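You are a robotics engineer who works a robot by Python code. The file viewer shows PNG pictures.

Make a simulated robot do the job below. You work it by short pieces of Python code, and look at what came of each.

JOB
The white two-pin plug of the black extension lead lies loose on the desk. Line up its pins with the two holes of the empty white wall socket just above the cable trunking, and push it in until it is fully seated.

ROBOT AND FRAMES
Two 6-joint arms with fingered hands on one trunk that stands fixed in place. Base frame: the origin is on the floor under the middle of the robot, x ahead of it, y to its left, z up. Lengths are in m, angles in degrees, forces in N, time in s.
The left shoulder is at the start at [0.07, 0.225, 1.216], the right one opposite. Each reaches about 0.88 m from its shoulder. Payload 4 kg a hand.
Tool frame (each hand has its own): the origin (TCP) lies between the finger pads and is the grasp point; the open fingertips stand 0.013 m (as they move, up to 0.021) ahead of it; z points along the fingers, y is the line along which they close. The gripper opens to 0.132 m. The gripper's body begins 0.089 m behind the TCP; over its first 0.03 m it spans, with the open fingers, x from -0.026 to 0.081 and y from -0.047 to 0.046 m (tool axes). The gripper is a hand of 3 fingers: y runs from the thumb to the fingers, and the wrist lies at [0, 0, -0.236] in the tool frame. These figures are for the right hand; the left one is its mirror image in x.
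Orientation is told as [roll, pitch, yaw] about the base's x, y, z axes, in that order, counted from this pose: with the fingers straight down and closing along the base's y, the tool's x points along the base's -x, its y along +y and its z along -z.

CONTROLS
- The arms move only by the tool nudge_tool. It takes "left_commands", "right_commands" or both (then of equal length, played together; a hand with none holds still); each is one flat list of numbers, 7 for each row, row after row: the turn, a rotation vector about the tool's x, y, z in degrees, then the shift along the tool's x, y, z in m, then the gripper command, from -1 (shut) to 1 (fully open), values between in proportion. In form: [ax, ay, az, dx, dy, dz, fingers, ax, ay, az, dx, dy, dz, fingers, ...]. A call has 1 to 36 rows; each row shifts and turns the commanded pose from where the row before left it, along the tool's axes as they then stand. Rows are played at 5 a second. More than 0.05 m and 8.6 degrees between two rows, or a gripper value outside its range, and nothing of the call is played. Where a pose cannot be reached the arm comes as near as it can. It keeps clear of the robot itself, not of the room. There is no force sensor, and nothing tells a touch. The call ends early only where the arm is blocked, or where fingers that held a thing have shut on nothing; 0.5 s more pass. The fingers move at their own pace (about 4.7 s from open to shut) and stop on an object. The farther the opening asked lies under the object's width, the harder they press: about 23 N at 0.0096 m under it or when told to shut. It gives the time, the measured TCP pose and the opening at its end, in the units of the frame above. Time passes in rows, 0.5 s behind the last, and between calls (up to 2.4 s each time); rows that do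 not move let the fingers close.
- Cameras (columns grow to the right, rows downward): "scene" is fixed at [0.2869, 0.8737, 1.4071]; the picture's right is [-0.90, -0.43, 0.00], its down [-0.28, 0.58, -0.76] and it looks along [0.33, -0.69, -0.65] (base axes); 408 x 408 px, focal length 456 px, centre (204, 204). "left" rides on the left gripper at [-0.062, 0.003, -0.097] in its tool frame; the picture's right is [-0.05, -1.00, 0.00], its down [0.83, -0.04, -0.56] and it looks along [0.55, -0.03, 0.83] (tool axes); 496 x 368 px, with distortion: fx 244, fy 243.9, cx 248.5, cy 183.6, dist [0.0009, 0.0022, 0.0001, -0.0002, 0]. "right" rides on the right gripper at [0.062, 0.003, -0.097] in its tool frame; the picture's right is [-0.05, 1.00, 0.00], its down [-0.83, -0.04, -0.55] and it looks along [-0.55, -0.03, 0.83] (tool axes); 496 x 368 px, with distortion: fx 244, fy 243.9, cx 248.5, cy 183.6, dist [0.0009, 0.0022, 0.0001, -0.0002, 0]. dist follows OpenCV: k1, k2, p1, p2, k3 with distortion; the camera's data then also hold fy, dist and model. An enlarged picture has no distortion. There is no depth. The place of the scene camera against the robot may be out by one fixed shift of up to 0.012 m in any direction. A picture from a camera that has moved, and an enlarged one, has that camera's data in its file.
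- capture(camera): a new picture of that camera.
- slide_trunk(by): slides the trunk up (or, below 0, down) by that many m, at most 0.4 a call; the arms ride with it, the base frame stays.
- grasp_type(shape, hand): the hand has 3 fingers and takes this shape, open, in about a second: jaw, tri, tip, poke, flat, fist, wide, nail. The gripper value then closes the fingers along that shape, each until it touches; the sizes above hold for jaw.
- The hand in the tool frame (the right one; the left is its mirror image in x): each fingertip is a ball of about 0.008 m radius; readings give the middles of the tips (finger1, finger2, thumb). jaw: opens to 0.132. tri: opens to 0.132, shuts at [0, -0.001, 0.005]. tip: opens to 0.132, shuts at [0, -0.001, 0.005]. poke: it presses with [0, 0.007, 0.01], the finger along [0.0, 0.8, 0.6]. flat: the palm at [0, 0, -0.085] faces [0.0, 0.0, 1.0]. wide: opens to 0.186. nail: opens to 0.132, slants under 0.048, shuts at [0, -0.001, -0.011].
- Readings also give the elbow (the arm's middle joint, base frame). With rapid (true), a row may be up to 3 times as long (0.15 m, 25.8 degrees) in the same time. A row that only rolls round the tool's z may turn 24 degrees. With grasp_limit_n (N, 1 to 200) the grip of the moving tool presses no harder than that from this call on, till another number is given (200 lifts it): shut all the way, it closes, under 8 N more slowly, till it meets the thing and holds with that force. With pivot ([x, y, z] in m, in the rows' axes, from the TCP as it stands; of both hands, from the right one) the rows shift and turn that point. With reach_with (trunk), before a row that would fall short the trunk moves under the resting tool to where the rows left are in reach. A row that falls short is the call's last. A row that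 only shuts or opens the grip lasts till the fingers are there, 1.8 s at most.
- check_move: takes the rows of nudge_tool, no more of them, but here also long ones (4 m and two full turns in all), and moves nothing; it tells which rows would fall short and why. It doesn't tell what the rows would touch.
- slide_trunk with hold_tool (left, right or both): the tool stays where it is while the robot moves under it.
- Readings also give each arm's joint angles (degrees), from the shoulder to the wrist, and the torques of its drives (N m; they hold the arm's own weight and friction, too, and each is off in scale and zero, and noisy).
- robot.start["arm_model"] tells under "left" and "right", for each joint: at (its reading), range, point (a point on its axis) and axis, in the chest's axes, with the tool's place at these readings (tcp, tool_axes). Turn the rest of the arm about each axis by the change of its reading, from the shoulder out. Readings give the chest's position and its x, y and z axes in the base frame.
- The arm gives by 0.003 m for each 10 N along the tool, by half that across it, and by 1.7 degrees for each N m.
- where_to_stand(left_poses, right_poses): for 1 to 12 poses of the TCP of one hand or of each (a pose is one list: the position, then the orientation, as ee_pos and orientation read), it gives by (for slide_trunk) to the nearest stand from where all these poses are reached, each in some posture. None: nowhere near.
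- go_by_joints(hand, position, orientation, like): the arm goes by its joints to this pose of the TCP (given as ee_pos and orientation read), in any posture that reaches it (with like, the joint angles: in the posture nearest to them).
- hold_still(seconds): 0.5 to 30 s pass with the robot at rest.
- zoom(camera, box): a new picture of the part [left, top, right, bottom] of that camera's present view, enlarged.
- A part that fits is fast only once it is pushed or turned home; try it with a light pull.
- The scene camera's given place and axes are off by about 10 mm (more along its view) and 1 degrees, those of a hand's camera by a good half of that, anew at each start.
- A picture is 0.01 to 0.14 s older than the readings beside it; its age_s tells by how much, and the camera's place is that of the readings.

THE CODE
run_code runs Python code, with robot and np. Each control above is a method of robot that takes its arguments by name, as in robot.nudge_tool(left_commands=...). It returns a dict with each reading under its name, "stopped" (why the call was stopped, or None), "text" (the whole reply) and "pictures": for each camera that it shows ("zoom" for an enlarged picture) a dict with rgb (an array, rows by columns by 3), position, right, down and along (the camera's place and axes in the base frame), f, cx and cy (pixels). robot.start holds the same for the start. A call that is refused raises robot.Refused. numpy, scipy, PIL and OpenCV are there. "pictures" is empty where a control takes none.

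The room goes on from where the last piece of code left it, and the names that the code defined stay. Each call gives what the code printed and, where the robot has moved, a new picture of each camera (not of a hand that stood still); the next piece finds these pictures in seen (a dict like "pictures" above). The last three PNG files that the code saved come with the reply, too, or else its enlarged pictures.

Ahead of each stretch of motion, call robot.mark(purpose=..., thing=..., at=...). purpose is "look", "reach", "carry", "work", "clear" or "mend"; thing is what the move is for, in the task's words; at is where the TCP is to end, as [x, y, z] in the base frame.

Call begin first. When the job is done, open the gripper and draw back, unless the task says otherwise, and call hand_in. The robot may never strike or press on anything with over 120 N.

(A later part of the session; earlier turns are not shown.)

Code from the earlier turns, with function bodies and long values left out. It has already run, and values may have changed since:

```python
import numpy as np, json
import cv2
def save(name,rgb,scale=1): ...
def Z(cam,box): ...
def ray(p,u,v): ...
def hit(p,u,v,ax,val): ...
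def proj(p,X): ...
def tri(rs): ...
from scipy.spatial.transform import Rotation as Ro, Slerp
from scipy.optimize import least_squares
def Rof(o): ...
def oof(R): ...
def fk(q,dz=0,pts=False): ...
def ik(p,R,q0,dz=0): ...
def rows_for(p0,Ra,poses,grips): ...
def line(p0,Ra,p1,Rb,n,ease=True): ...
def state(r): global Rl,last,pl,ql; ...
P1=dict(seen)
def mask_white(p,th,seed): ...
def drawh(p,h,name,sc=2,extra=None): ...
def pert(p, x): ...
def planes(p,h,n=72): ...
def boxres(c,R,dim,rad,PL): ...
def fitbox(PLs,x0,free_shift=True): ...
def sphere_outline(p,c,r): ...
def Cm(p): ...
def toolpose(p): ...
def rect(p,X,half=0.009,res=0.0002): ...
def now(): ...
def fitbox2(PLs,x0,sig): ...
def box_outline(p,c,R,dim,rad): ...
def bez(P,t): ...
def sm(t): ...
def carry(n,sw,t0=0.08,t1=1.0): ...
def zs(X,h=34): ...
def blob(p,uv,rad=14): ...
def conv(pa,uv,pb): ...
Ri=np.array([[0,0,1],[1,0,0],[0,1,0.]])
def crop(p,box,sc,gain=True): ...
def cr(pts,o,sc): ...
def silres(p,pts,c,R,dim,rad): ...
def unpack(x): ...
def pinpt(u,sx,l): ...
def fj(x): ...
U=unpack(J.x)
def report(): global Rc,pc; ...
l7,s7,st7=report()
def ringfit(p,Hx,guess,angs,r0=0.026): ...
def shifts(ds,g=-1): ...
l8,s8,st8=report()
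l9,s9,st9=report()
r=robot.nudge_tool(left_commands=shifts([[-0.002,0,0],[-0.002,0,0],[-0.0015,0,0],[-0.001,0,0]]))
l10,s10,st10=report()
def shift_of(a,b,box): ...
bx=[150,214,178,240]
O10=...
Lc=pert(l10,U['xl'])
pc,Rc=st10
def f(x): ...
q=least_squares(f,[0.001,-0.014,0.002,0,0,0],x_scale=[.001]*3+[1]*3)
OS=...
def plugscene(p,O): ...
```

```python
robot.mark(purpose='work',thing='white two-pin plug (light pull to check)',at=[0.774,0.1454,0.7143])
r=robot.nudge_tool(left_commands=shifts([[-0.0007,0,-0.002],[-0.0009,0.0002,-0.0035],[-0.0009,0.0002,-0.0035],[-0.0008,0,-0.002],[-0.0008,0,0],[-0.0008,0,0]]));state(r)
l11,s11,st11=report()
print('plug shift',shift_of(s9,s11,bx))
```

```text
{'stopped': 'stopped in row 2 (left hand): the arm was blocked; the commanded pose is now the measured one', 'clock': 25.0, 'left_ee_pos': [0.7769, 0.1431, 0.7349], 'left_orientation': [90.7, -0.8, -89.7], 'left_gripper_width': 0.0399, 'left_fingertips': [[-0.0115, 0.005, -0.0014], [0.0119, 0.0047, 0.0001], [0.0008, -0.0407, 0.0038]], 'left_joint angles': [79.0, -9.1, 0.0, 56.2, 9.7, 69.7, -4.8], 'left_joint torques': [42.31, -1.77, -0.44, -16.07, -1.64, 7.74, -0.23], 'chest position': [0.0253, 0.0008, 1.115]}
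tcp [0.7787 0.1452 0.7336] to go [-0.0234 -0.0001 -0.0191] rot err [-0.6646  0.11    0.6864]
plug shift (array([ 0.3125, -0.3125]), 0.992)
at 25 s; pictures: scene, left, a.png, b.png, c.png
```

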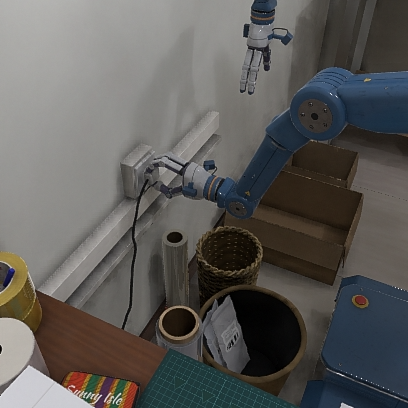

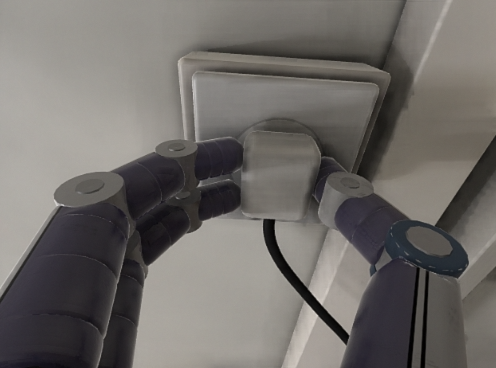

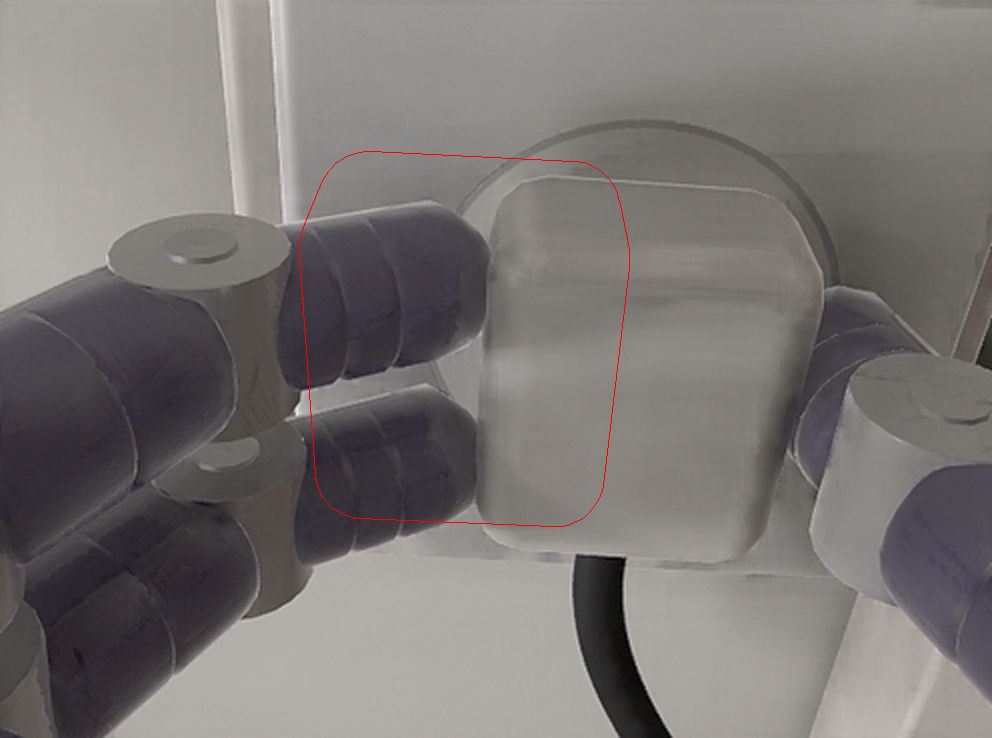

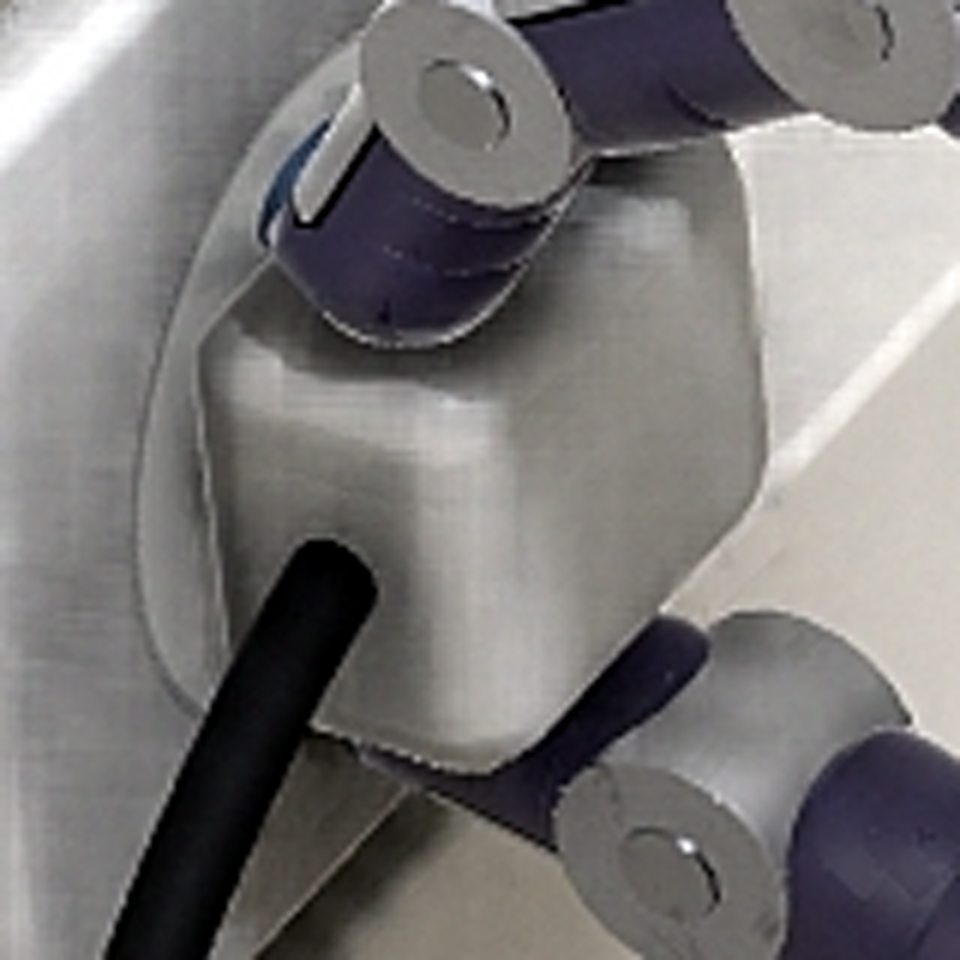

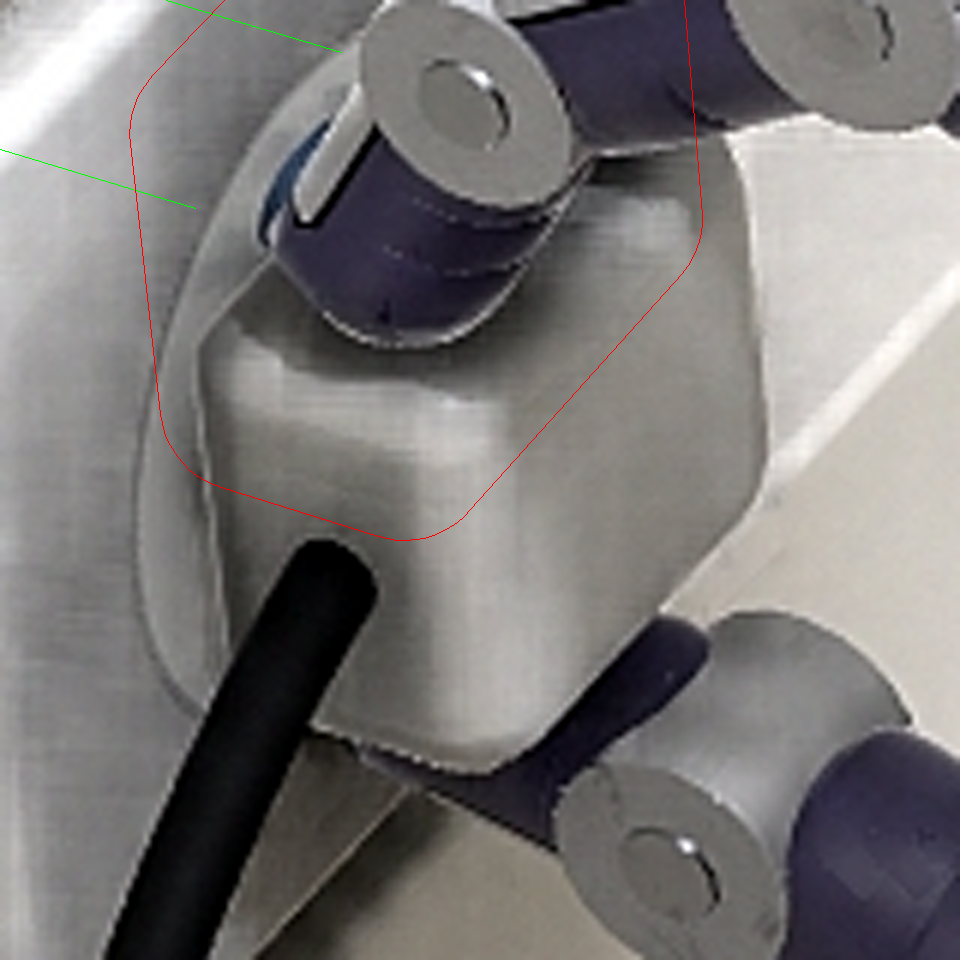

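```python
robot.mark(purpose='mend',thing='white two-pin plug (take the side load off)',at=[0.778,0.145,0.733])
r=robot.nudge_tool(left_commands=[0,0,0,0,0,0,0.2]);state(r)
l12,s12,st12=report()
print('plug shift',shift_of(s9,s12,bx))
print(robot.check_move(left_commands=[0,0,0,0,0,0,0.2])['text'],[(pc+Rc@np.array(t)).round(4) for t in last['left_fingertips']])
```

```text
{'stopped': None, 'clock': 26.5, 'left_ee_pos': [0.777, 0.1433, 0.7316], 'left_orientation': [92.0, -0.7, -89.8], 'left_gripper_width': 0.0826, 'left_fingertips': [[-0.0122, 0.047, 0.0044], [0.0124, 0.0472, 0.005], [-0.0003, -0.053, 0.004]], 'left_joint angles': [76.3, -8.8, 0.0, 52.3, 9.2, 69.5, -5.0], 'left_joint torques': [17.71, -1.75, 0.71, -2.55, -0.38, 1.15, -0.38], 'chest position': [0.021, -0.0007, 1.1145]}
tcp [0.777  0.1442 0.7315] to go [-0.0217  0.0009 -0.0179] rot err [-0.8938 -1.3915  0.6969]
plug shift (array([0.5469, 0.    ]), 0.994)
every row is in reach
left fingertips at the last pose, as now bent (base frame): [[0.78, 0.132, 0.778], [0.78, 0.156, 0.778], [0.783, 0.143, 0.678]] [array([0.7797, 0.1328, 0.7788]), array([0.7802, 0.1574, 0.7787]), array([0.7829, 0.1431, 0.6787])]
at 26 s; pictures: scene, left, a.png, b.png, c.png
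```

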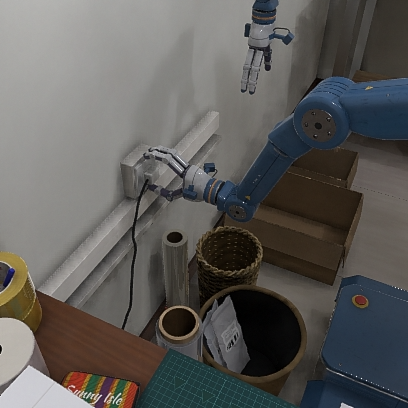

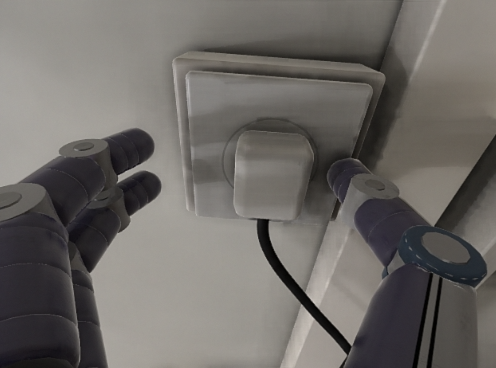

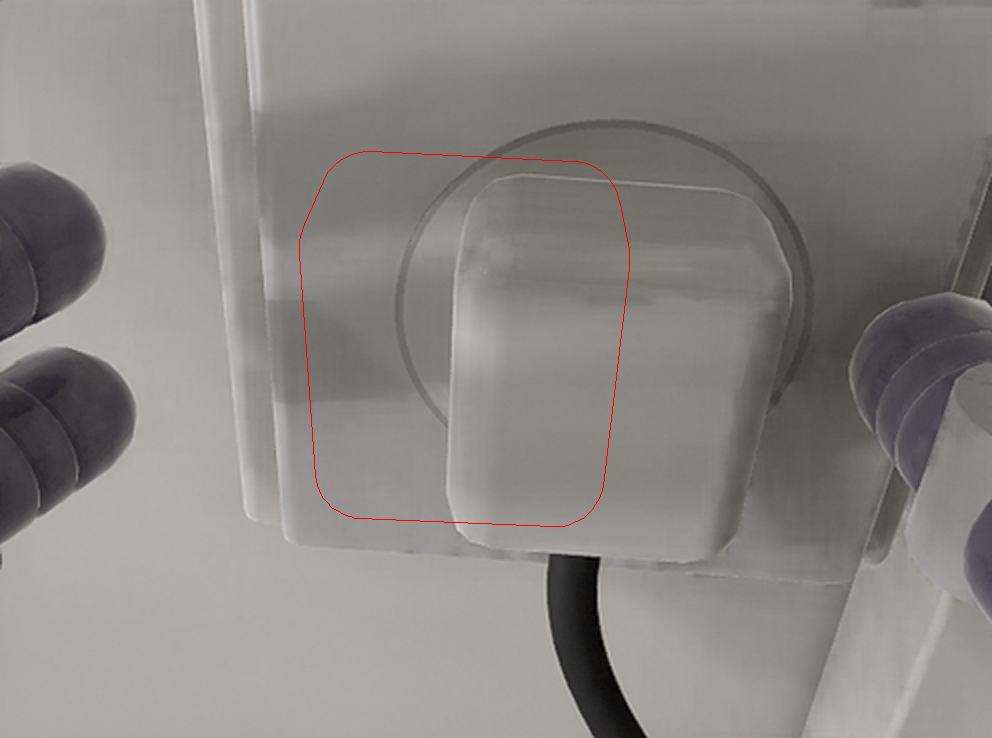

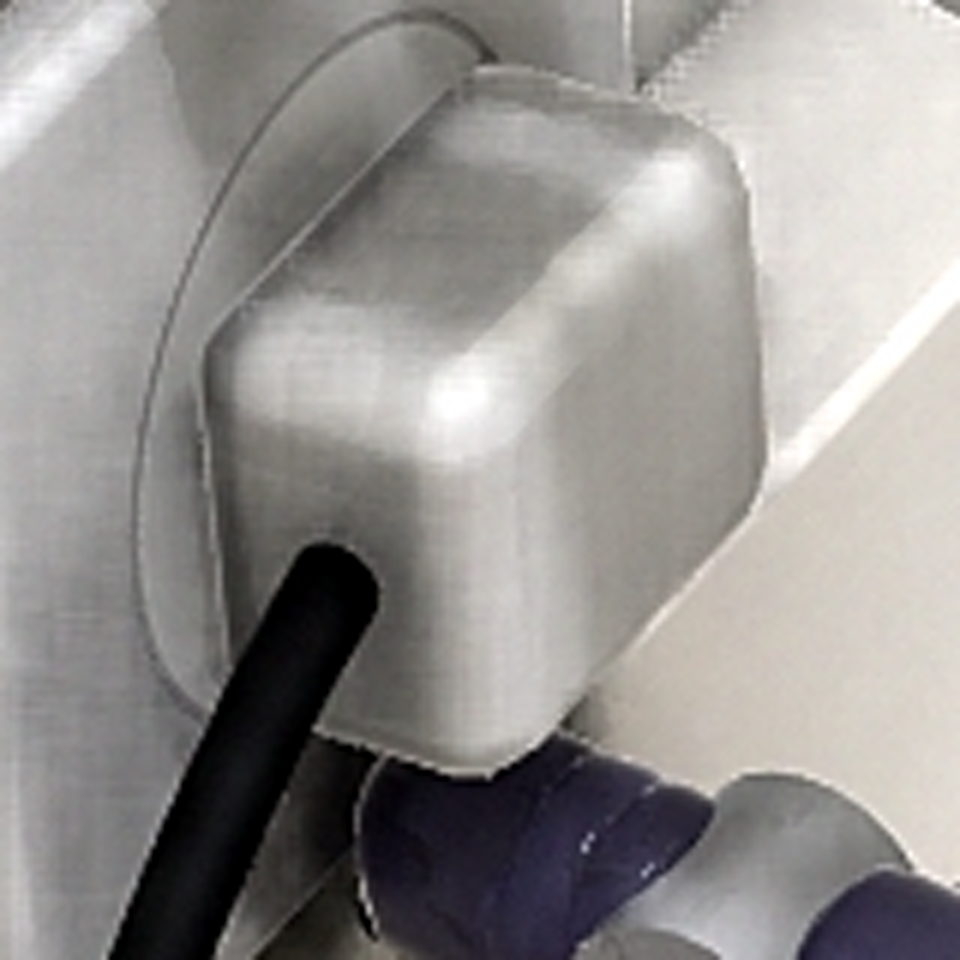

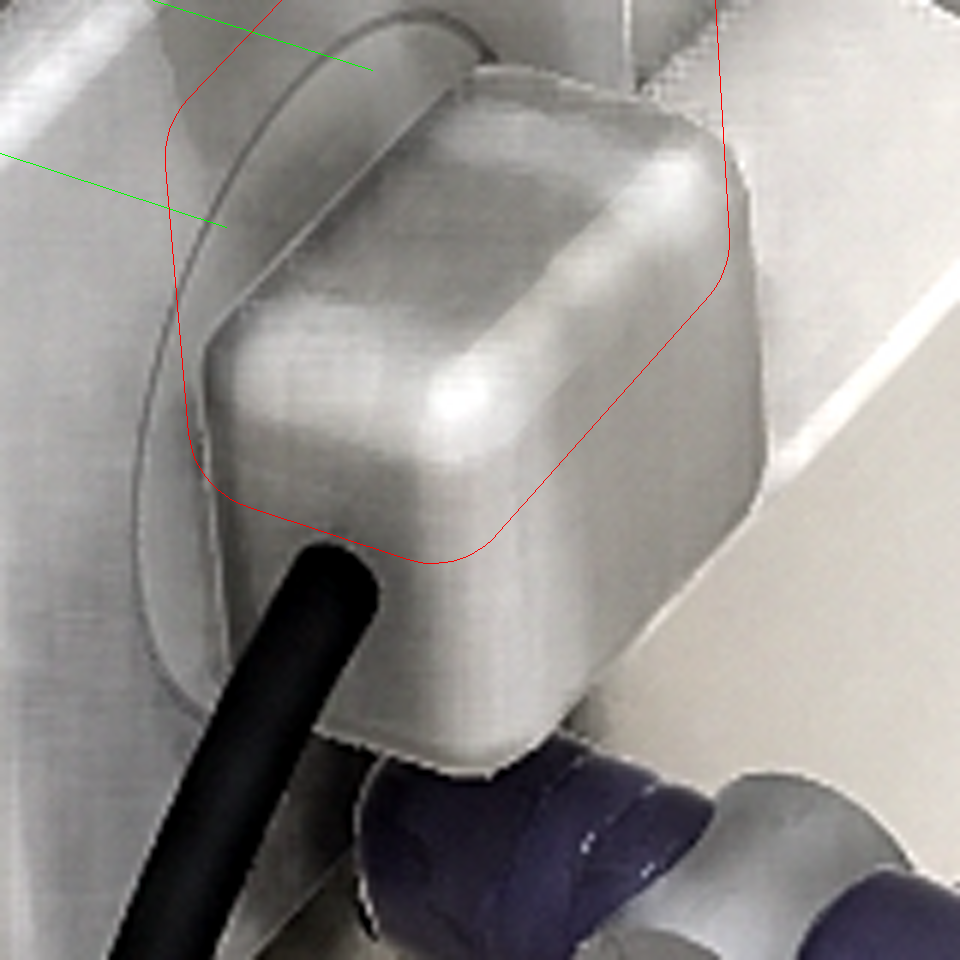

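```python
OS=cr([(201,380),(208,470),(218,570),(227,660),(215,333),(300,243),(400,140),(450,88),(490,66),(560,74),(660,104),(715,135),(745,185),(758,320),(768,460),(748,515),(660,613),(540,738),(490,775),(440,773),(340,742)],[110,130],6)
print('scene gap, dz (mm)',plugscene(s12,OS))
O12=np.array([(525,174),(495,180),(469,203),(455,275),(451,380),(447,490),(453,525),(468,543),(495,549),(600,555),(685,562),(716,555),(735,532),(762,420),(791,298),(789,270),(766,214),(745,195),(718,187),(620,180)])/2
Lc=pert(l12,U['xl'])
for Hx in (0.791,0.792,0.7926,0.7935):
    rf,e=ringfit(Lc,Hx,U['H'],np.r_[np.arange(60,250,5)],0.025)
    def f(x): return silres(Lc,O12,np.array([Hx-U['dim'][2]/2-x[0],rf[0],rf[1]+x[1]]),Ri,U['dim'],U['rad'])/0.00015
    q=least_squares(f,[0,0],x_scale=.001);print(Hx,rf,e,'gap,dz',q.x*1000,q.fun.std())
k12=Z('left',[235,105,319,167]);save('a.png',crop(k12,[0,0,496,366],2))
a=Z('scene',[116,140,172,196]);save('b.png',crop(a,[0,0,408,408],2))
```

```text
scene gap, dz (mm) (array([0.3008, 0.1017]), np.float64(0.4082801358663882))
0.791 [0.1459 0.7154 0.0249] 0.00025522465063296577 gap,dz [-0.1238  0.1641] 1.060816636120595
0.792 [0.1465 0.7153 0.0251] 0.0002803521348735671 gap,dz [0.1386 0.1596] 1.305965677828169
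0.7926 [0.1468 0.7153 0.0252] 0.0002962603042663784 gap,dz [0.3073 0.1597] 1.4855150151352436
0.7935 [0.1473 0.7152 0.0254] 0.00030195057605293956 gap,dz [0.5559 0.1681] 1.7817209644672962
at 26 s; pictures: a.png, b.png
```

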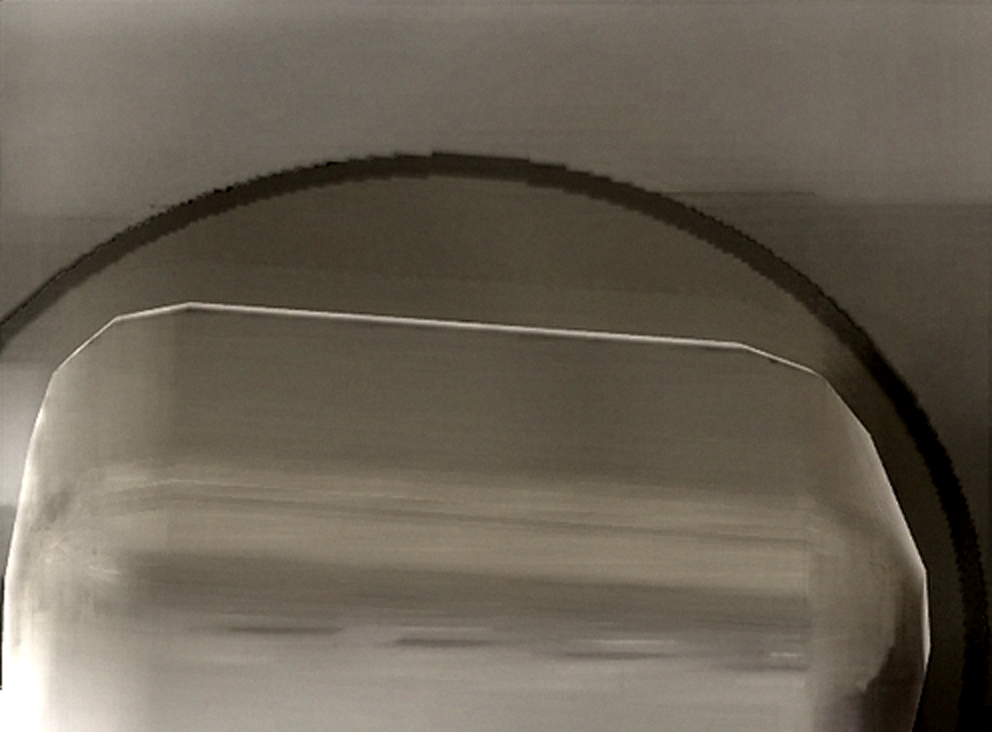

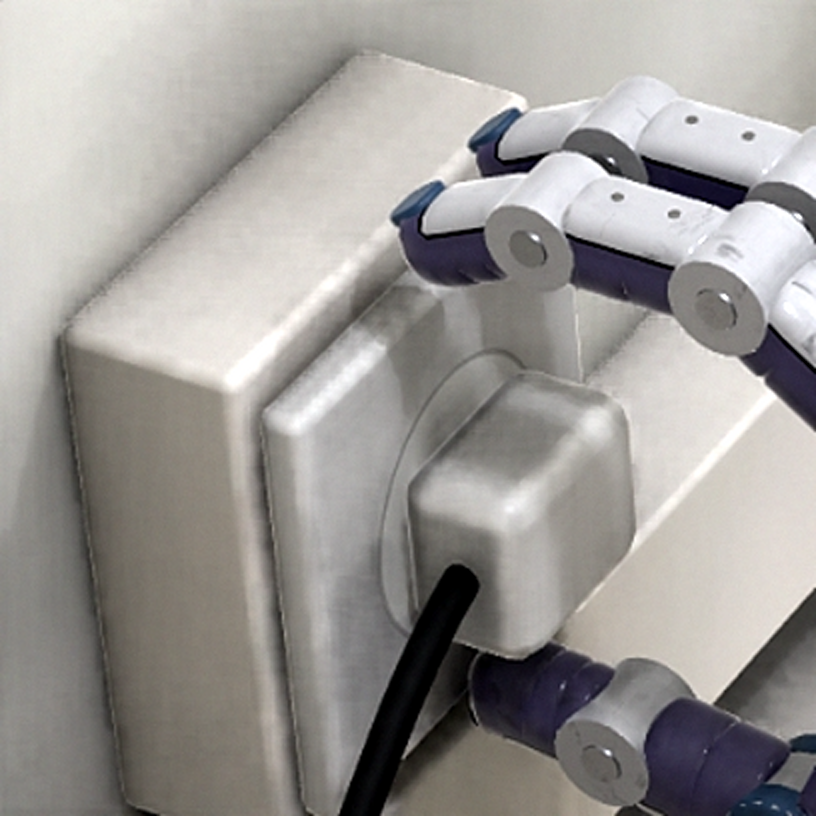

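```python
pc,Rc=st12
ptg=np.array([0.7740,0.1454,0.7150])
robot.mark(purpose='work',thing='white two-pin plug (light pull to check)',at=[0.772,0.1454,0.715])
L=line(pc,Rc,ptg,Ri,6)
r=robot.nudge_tool(left_commands=rows_for(pc,Rc,L,[0.15,0.05,-0.05,-0.15,-0.25,-0.3])+[0,0,0,0,0,0,-1],grasp_limit_n=4);state(r)
l13,s13,st13=report()
print('plug shift',shift_of(s12,s13,bx))
```

```text
{'stopped': None, 'clock': 29.9, 'left_ee_pos': [0.7756, 0.1462, 0.715], 'left_orientation': [90.0, 0.1, -89.8], 'left_gripper_width': 0.031, 'left_fingertips': [[-0.0116, 0.0236, 0.0046], [0.0117, 0.0238, 0.005], [0.0002, -0.0234, 0.0043]], 'left_joint angles': [74.8, -8.5, 0.0, 50.8, 9.1, 67.5, -6.0], 'left_joint torques': [17.99, -0.09, 0.29, -3.27, -0.2, 1.04, -0.42], 'chest position': [0.0213, -0.0007, 1.1145]}
tcp [0.7757 0.1454 0.7146] to go [-0.0204 -0.0002  0.0004] rot err [0.0476 0.751  0.6518]
plug shift (array([0., 0.]), 0.998)
at 30 s; pictures: scene, left, a.png, b.png, c.png
```

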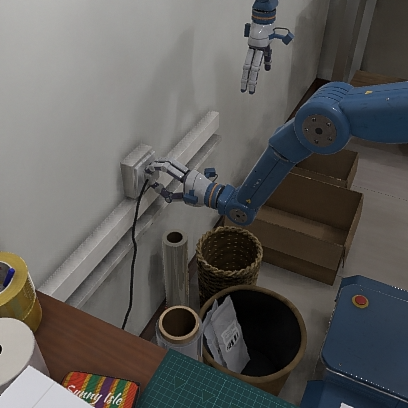

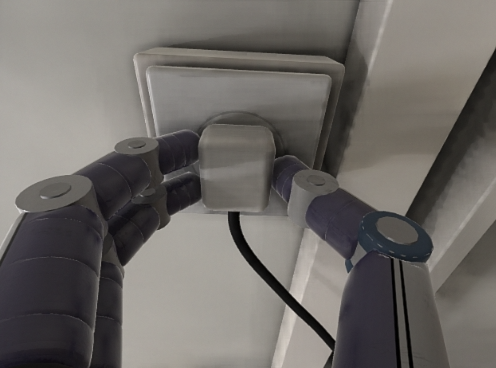

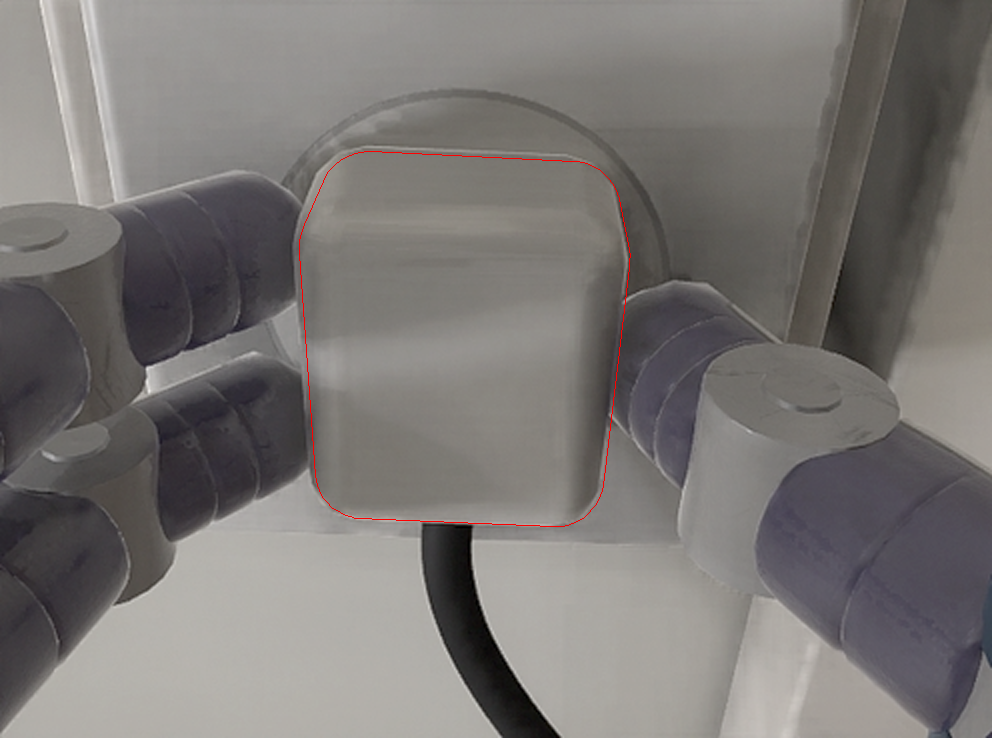

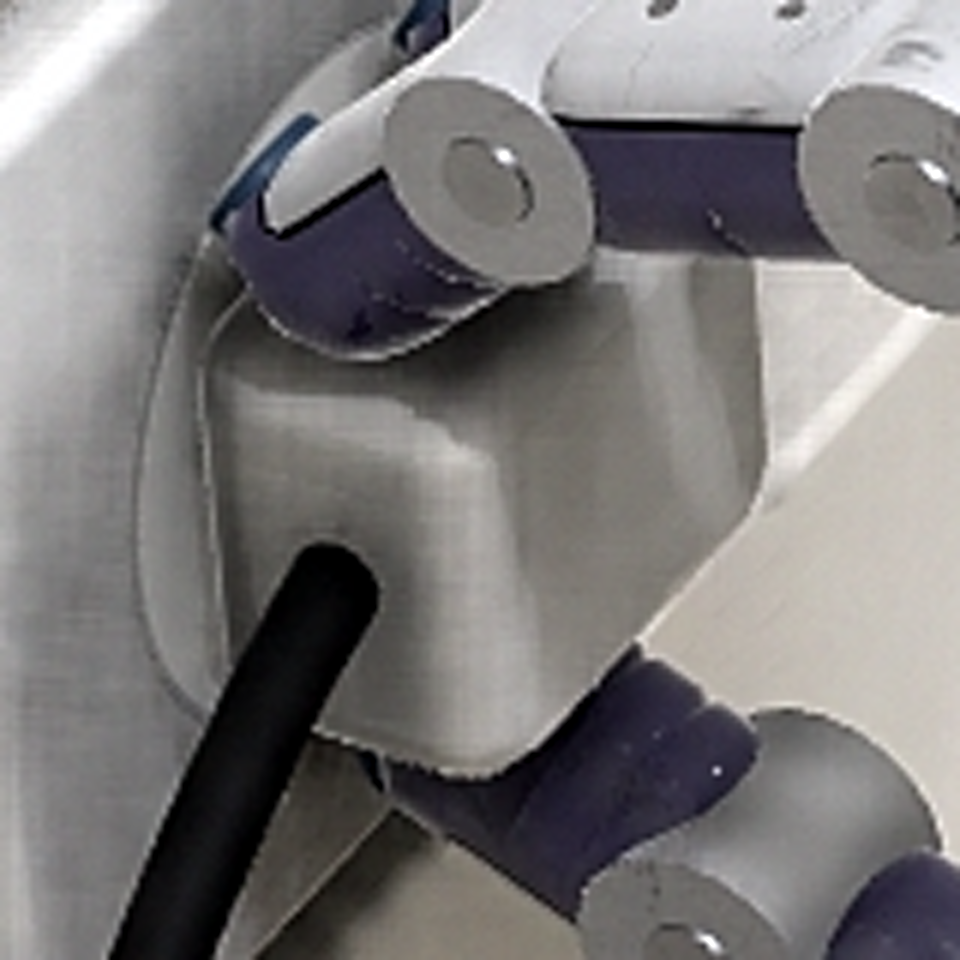

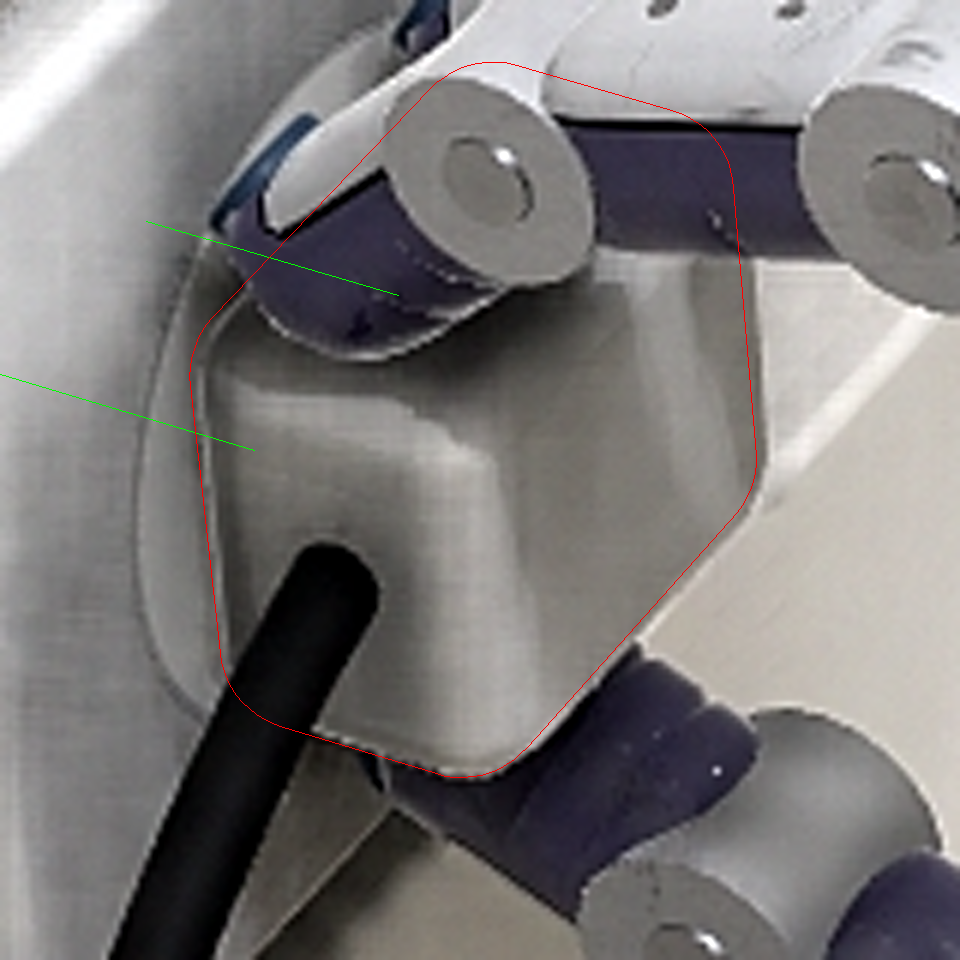

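```python
r=robot.nudge_tool(left_commands=[0,0,0,0,0,-0.001,-1]*2);state(r)
l14,s14,st14=report()
print('plug shift',shift_of(s12,s14,bx),'knuckle shift',shift_of(s13,s14,[240,140,280,185]))
```

```text
{'stopped': None, 'clock': 30.7, 'left_ee_pos': [0.7733, 0.1446, 0.7151], 'left_orientation': [89.9, 0.1, -89.8], 'left_gripper_width': 0.0309, 'left_fingertips': [[-0.0116, 0.0236, 0.0046], [0.0117, 0.0238, 0.005], [0.0002, -0.0234, 0.0043]], 'left_joint angles': [75.0, -8.6, 0.0, 51.3, 9.2, 67.8, -6.0], 'left_joint torques': [16.68, -1.66, -0.19, -1.89, -0.32, 1.12, -0.37], 'chest position': [0.0227, 0.0001, 1.1141]}
tcp [0.7731 0.1449 0.7136] to go [-0.0179  0.0002  0.0014] rot err [0.039  0.7608 0.6887]
plug shift (array([0., 0.]), 0.998) knuckle shift (array([1.4062, 0.3125]), 0.984)
at 31 s; pictures: scene, a.png, b.png, c.png
```

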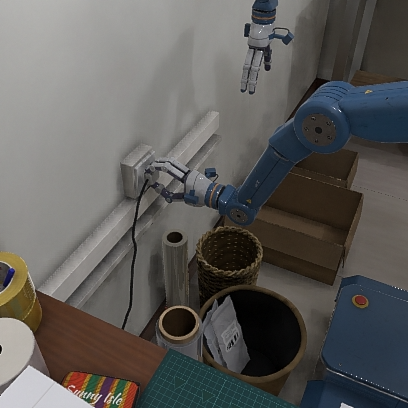

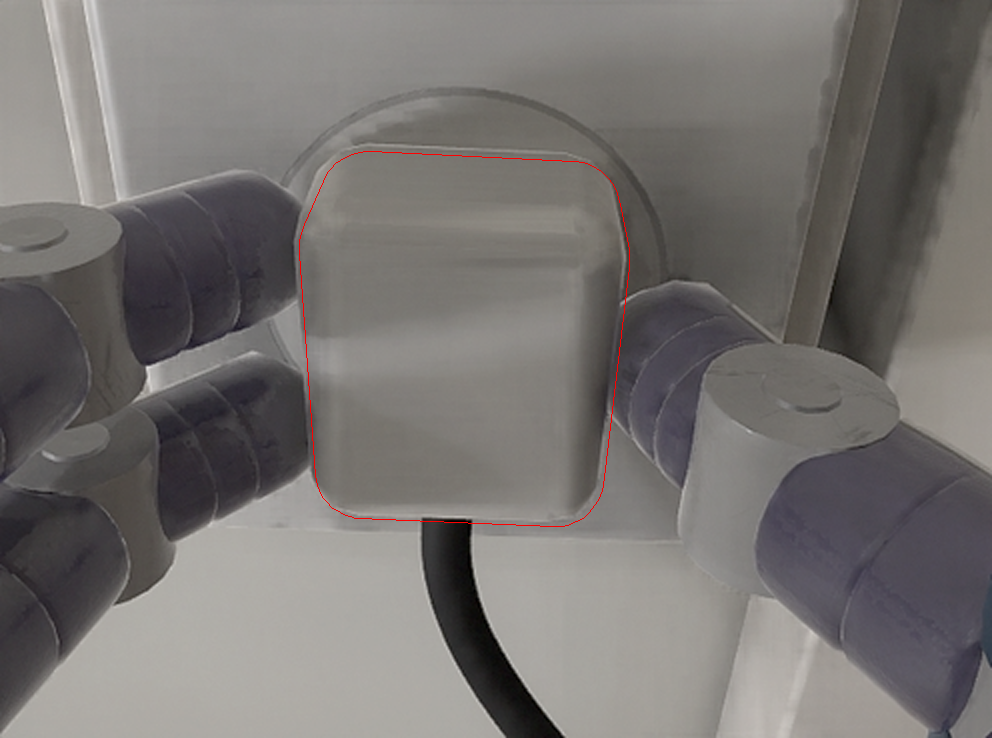

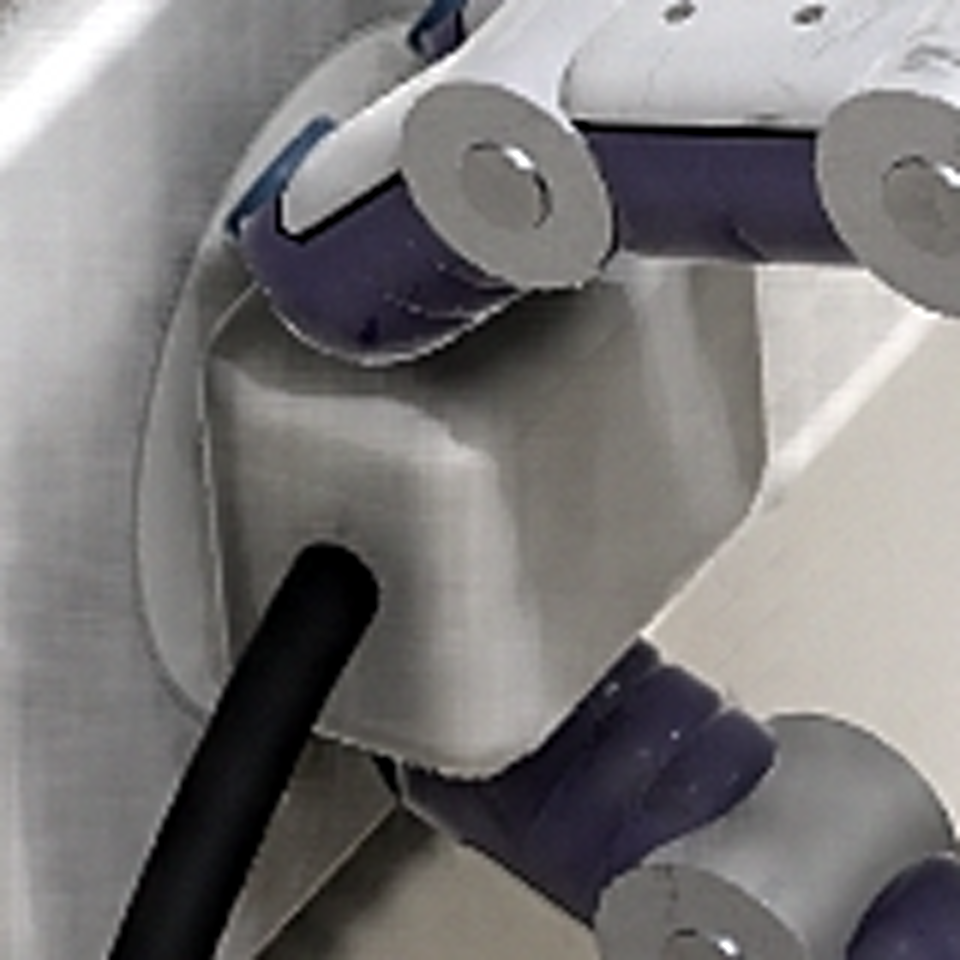

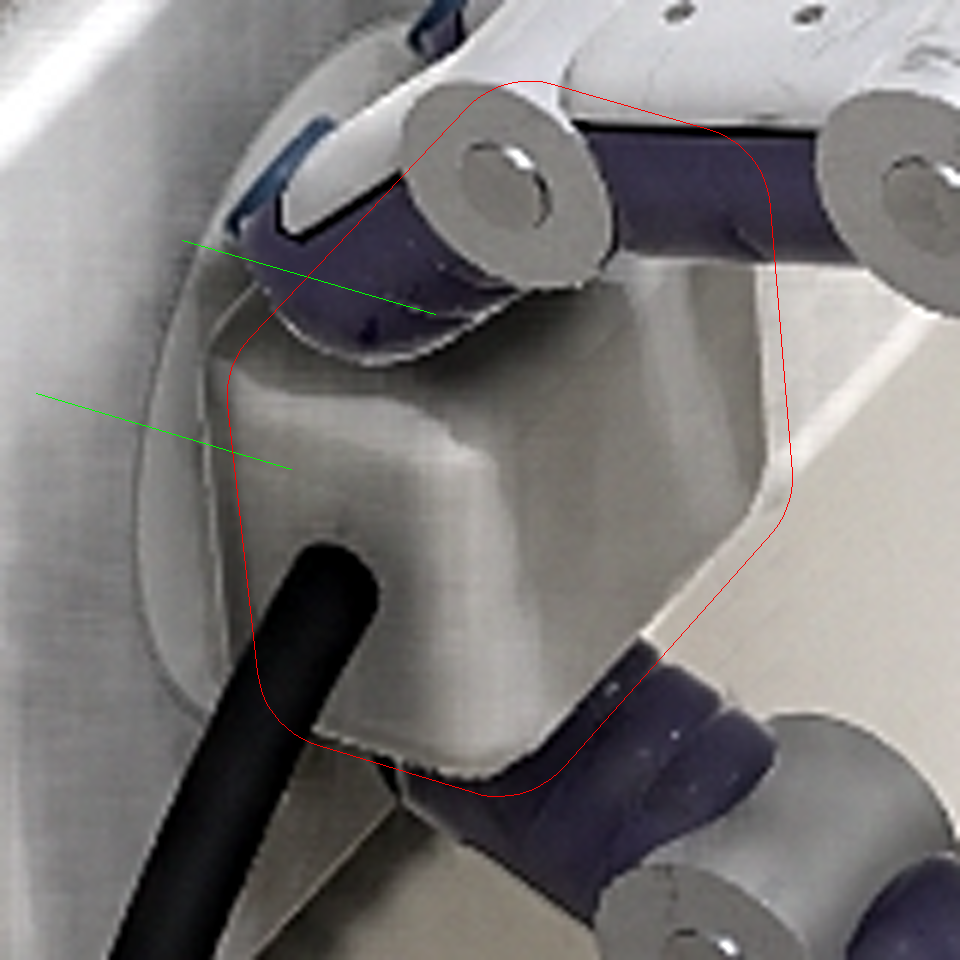

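```python
robot.mark(purpose='clear',thing='white two-pin plug',at=[0.663,0.145,0.715])
rows=[0,0,0,0,0,0,-0.2]
for d,g in zip([0.005,0.010,0.016,0.02,0.02,0.018,0.014,0.007],[0,0.1,0.2,0.3,0.4,0.5,0.5,0.5]): rows+=[0,0,0,0,0,-d,g]
r=robot.nudge_tool(left_commands=rows);state(r)
s15=Z('scene',[120,142,188,210]);print('plug shift',shift_of(s12,s15,bx));save('a.png',crop(s15,[0,0,408,408],2))
fin=robot.capture(camera='scene')['pictures']['scene']
save('b.png',np.concatenate([P1['scene']['rgb'],fin['rgb']],1),2)
```

```text
{'stopped': None, 'clock': 33.7, 'left_ee_pos': [0.6621, 0.1435, 0.714], 'left_orientation': [89.9, 0.1, -89.8], 'left_gripper_width': 0.0974, 'left_fingertips': [[-0.0124, 0.0576, 0.0059], [0.0117, 0.0586, 0.0057], [0.0, -0.0581, 0.0036]], 'left_joint angles': [81.6, -11.7, 0.0, 80.8, 11.7, 90.3, -1.9], 'left_joint torques': [14.92, 0.07, 0.7, -1.89, -0.3, 1.05, -0.42], 'chest position': [0.0209, -0.0011, 1.1141]}
plug shift (array([0.0781, 0.1562]), 0.993)
at 34 s; pictures: scene, left, a.png, b.png
```

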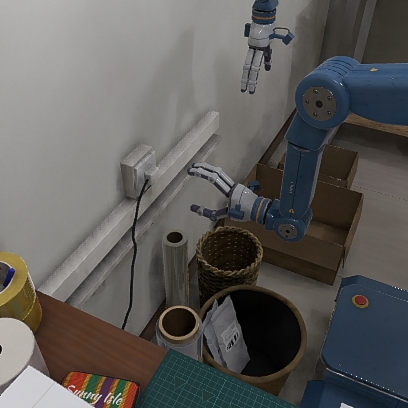

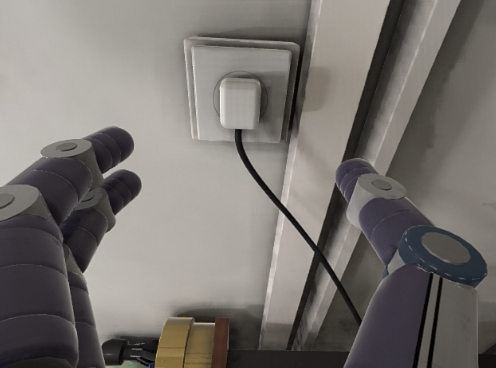

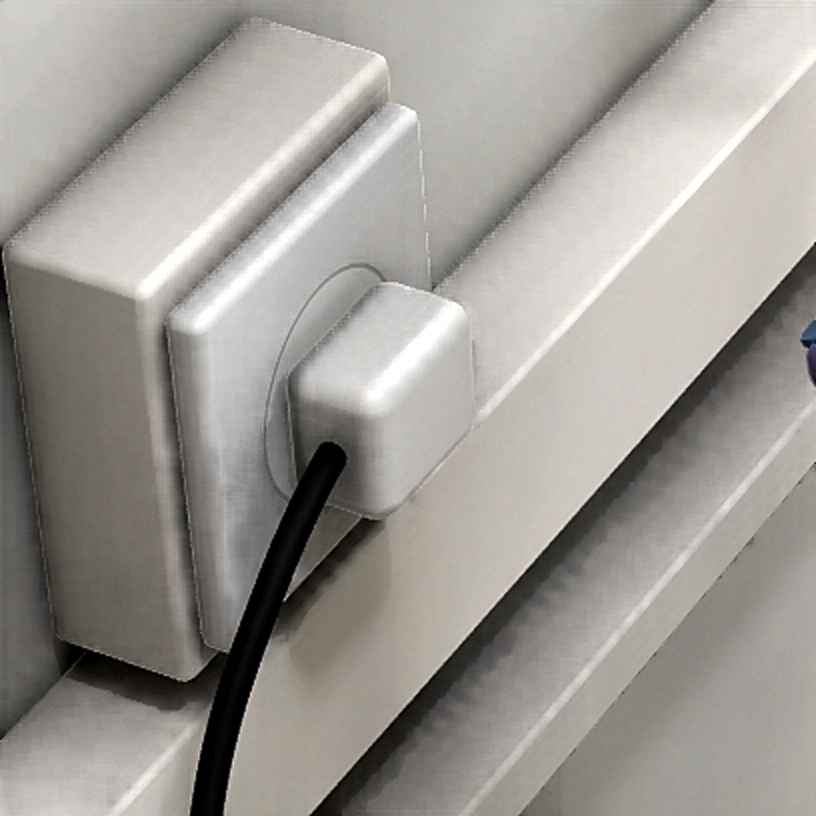

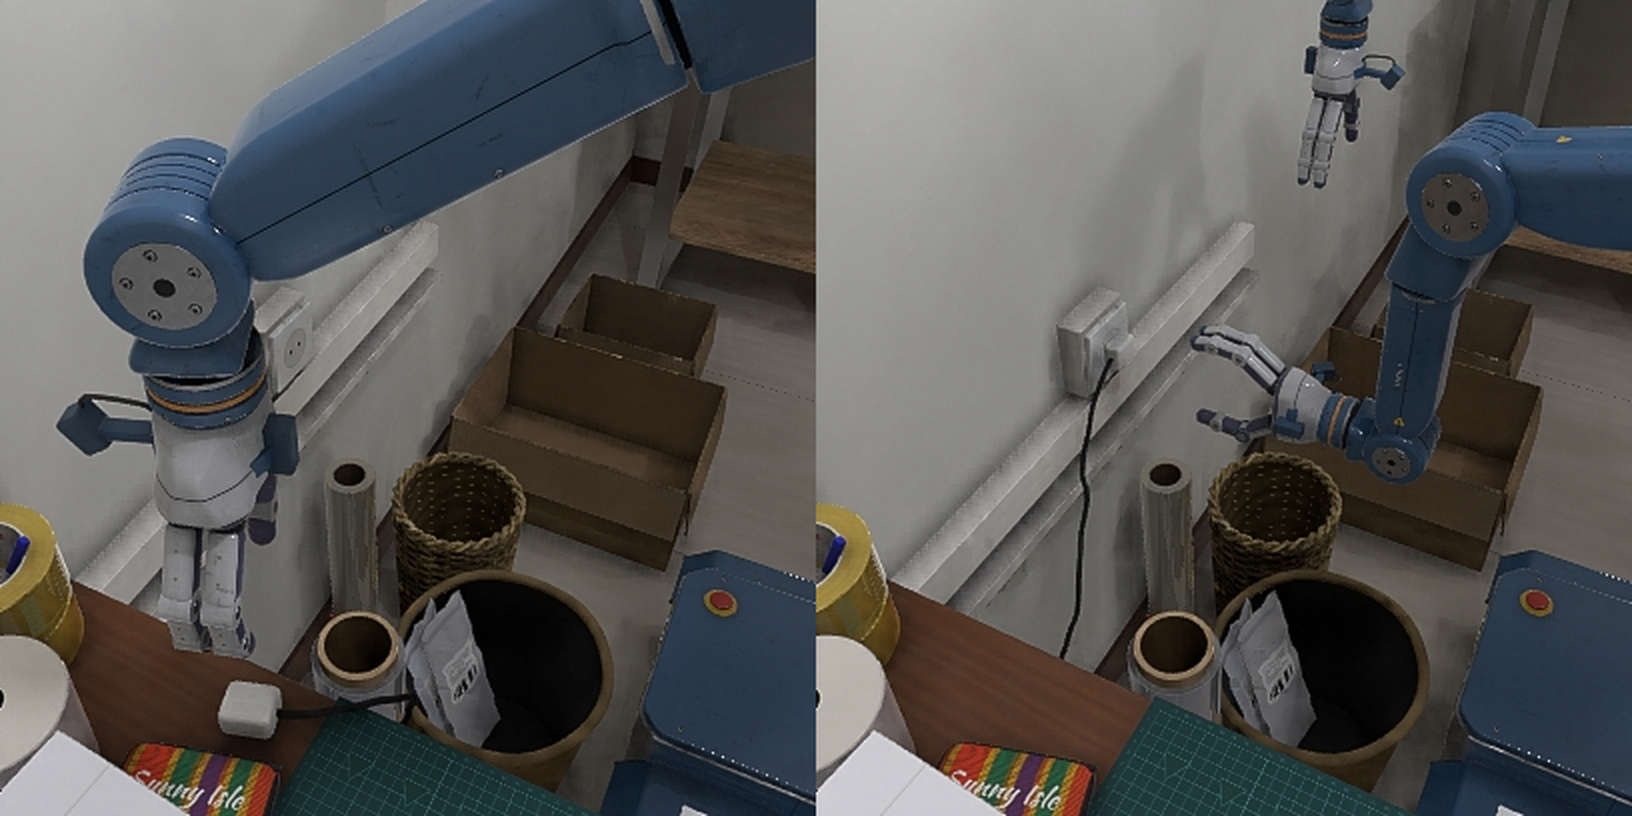

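Request:
hand_in()

```text
Handed in.
```

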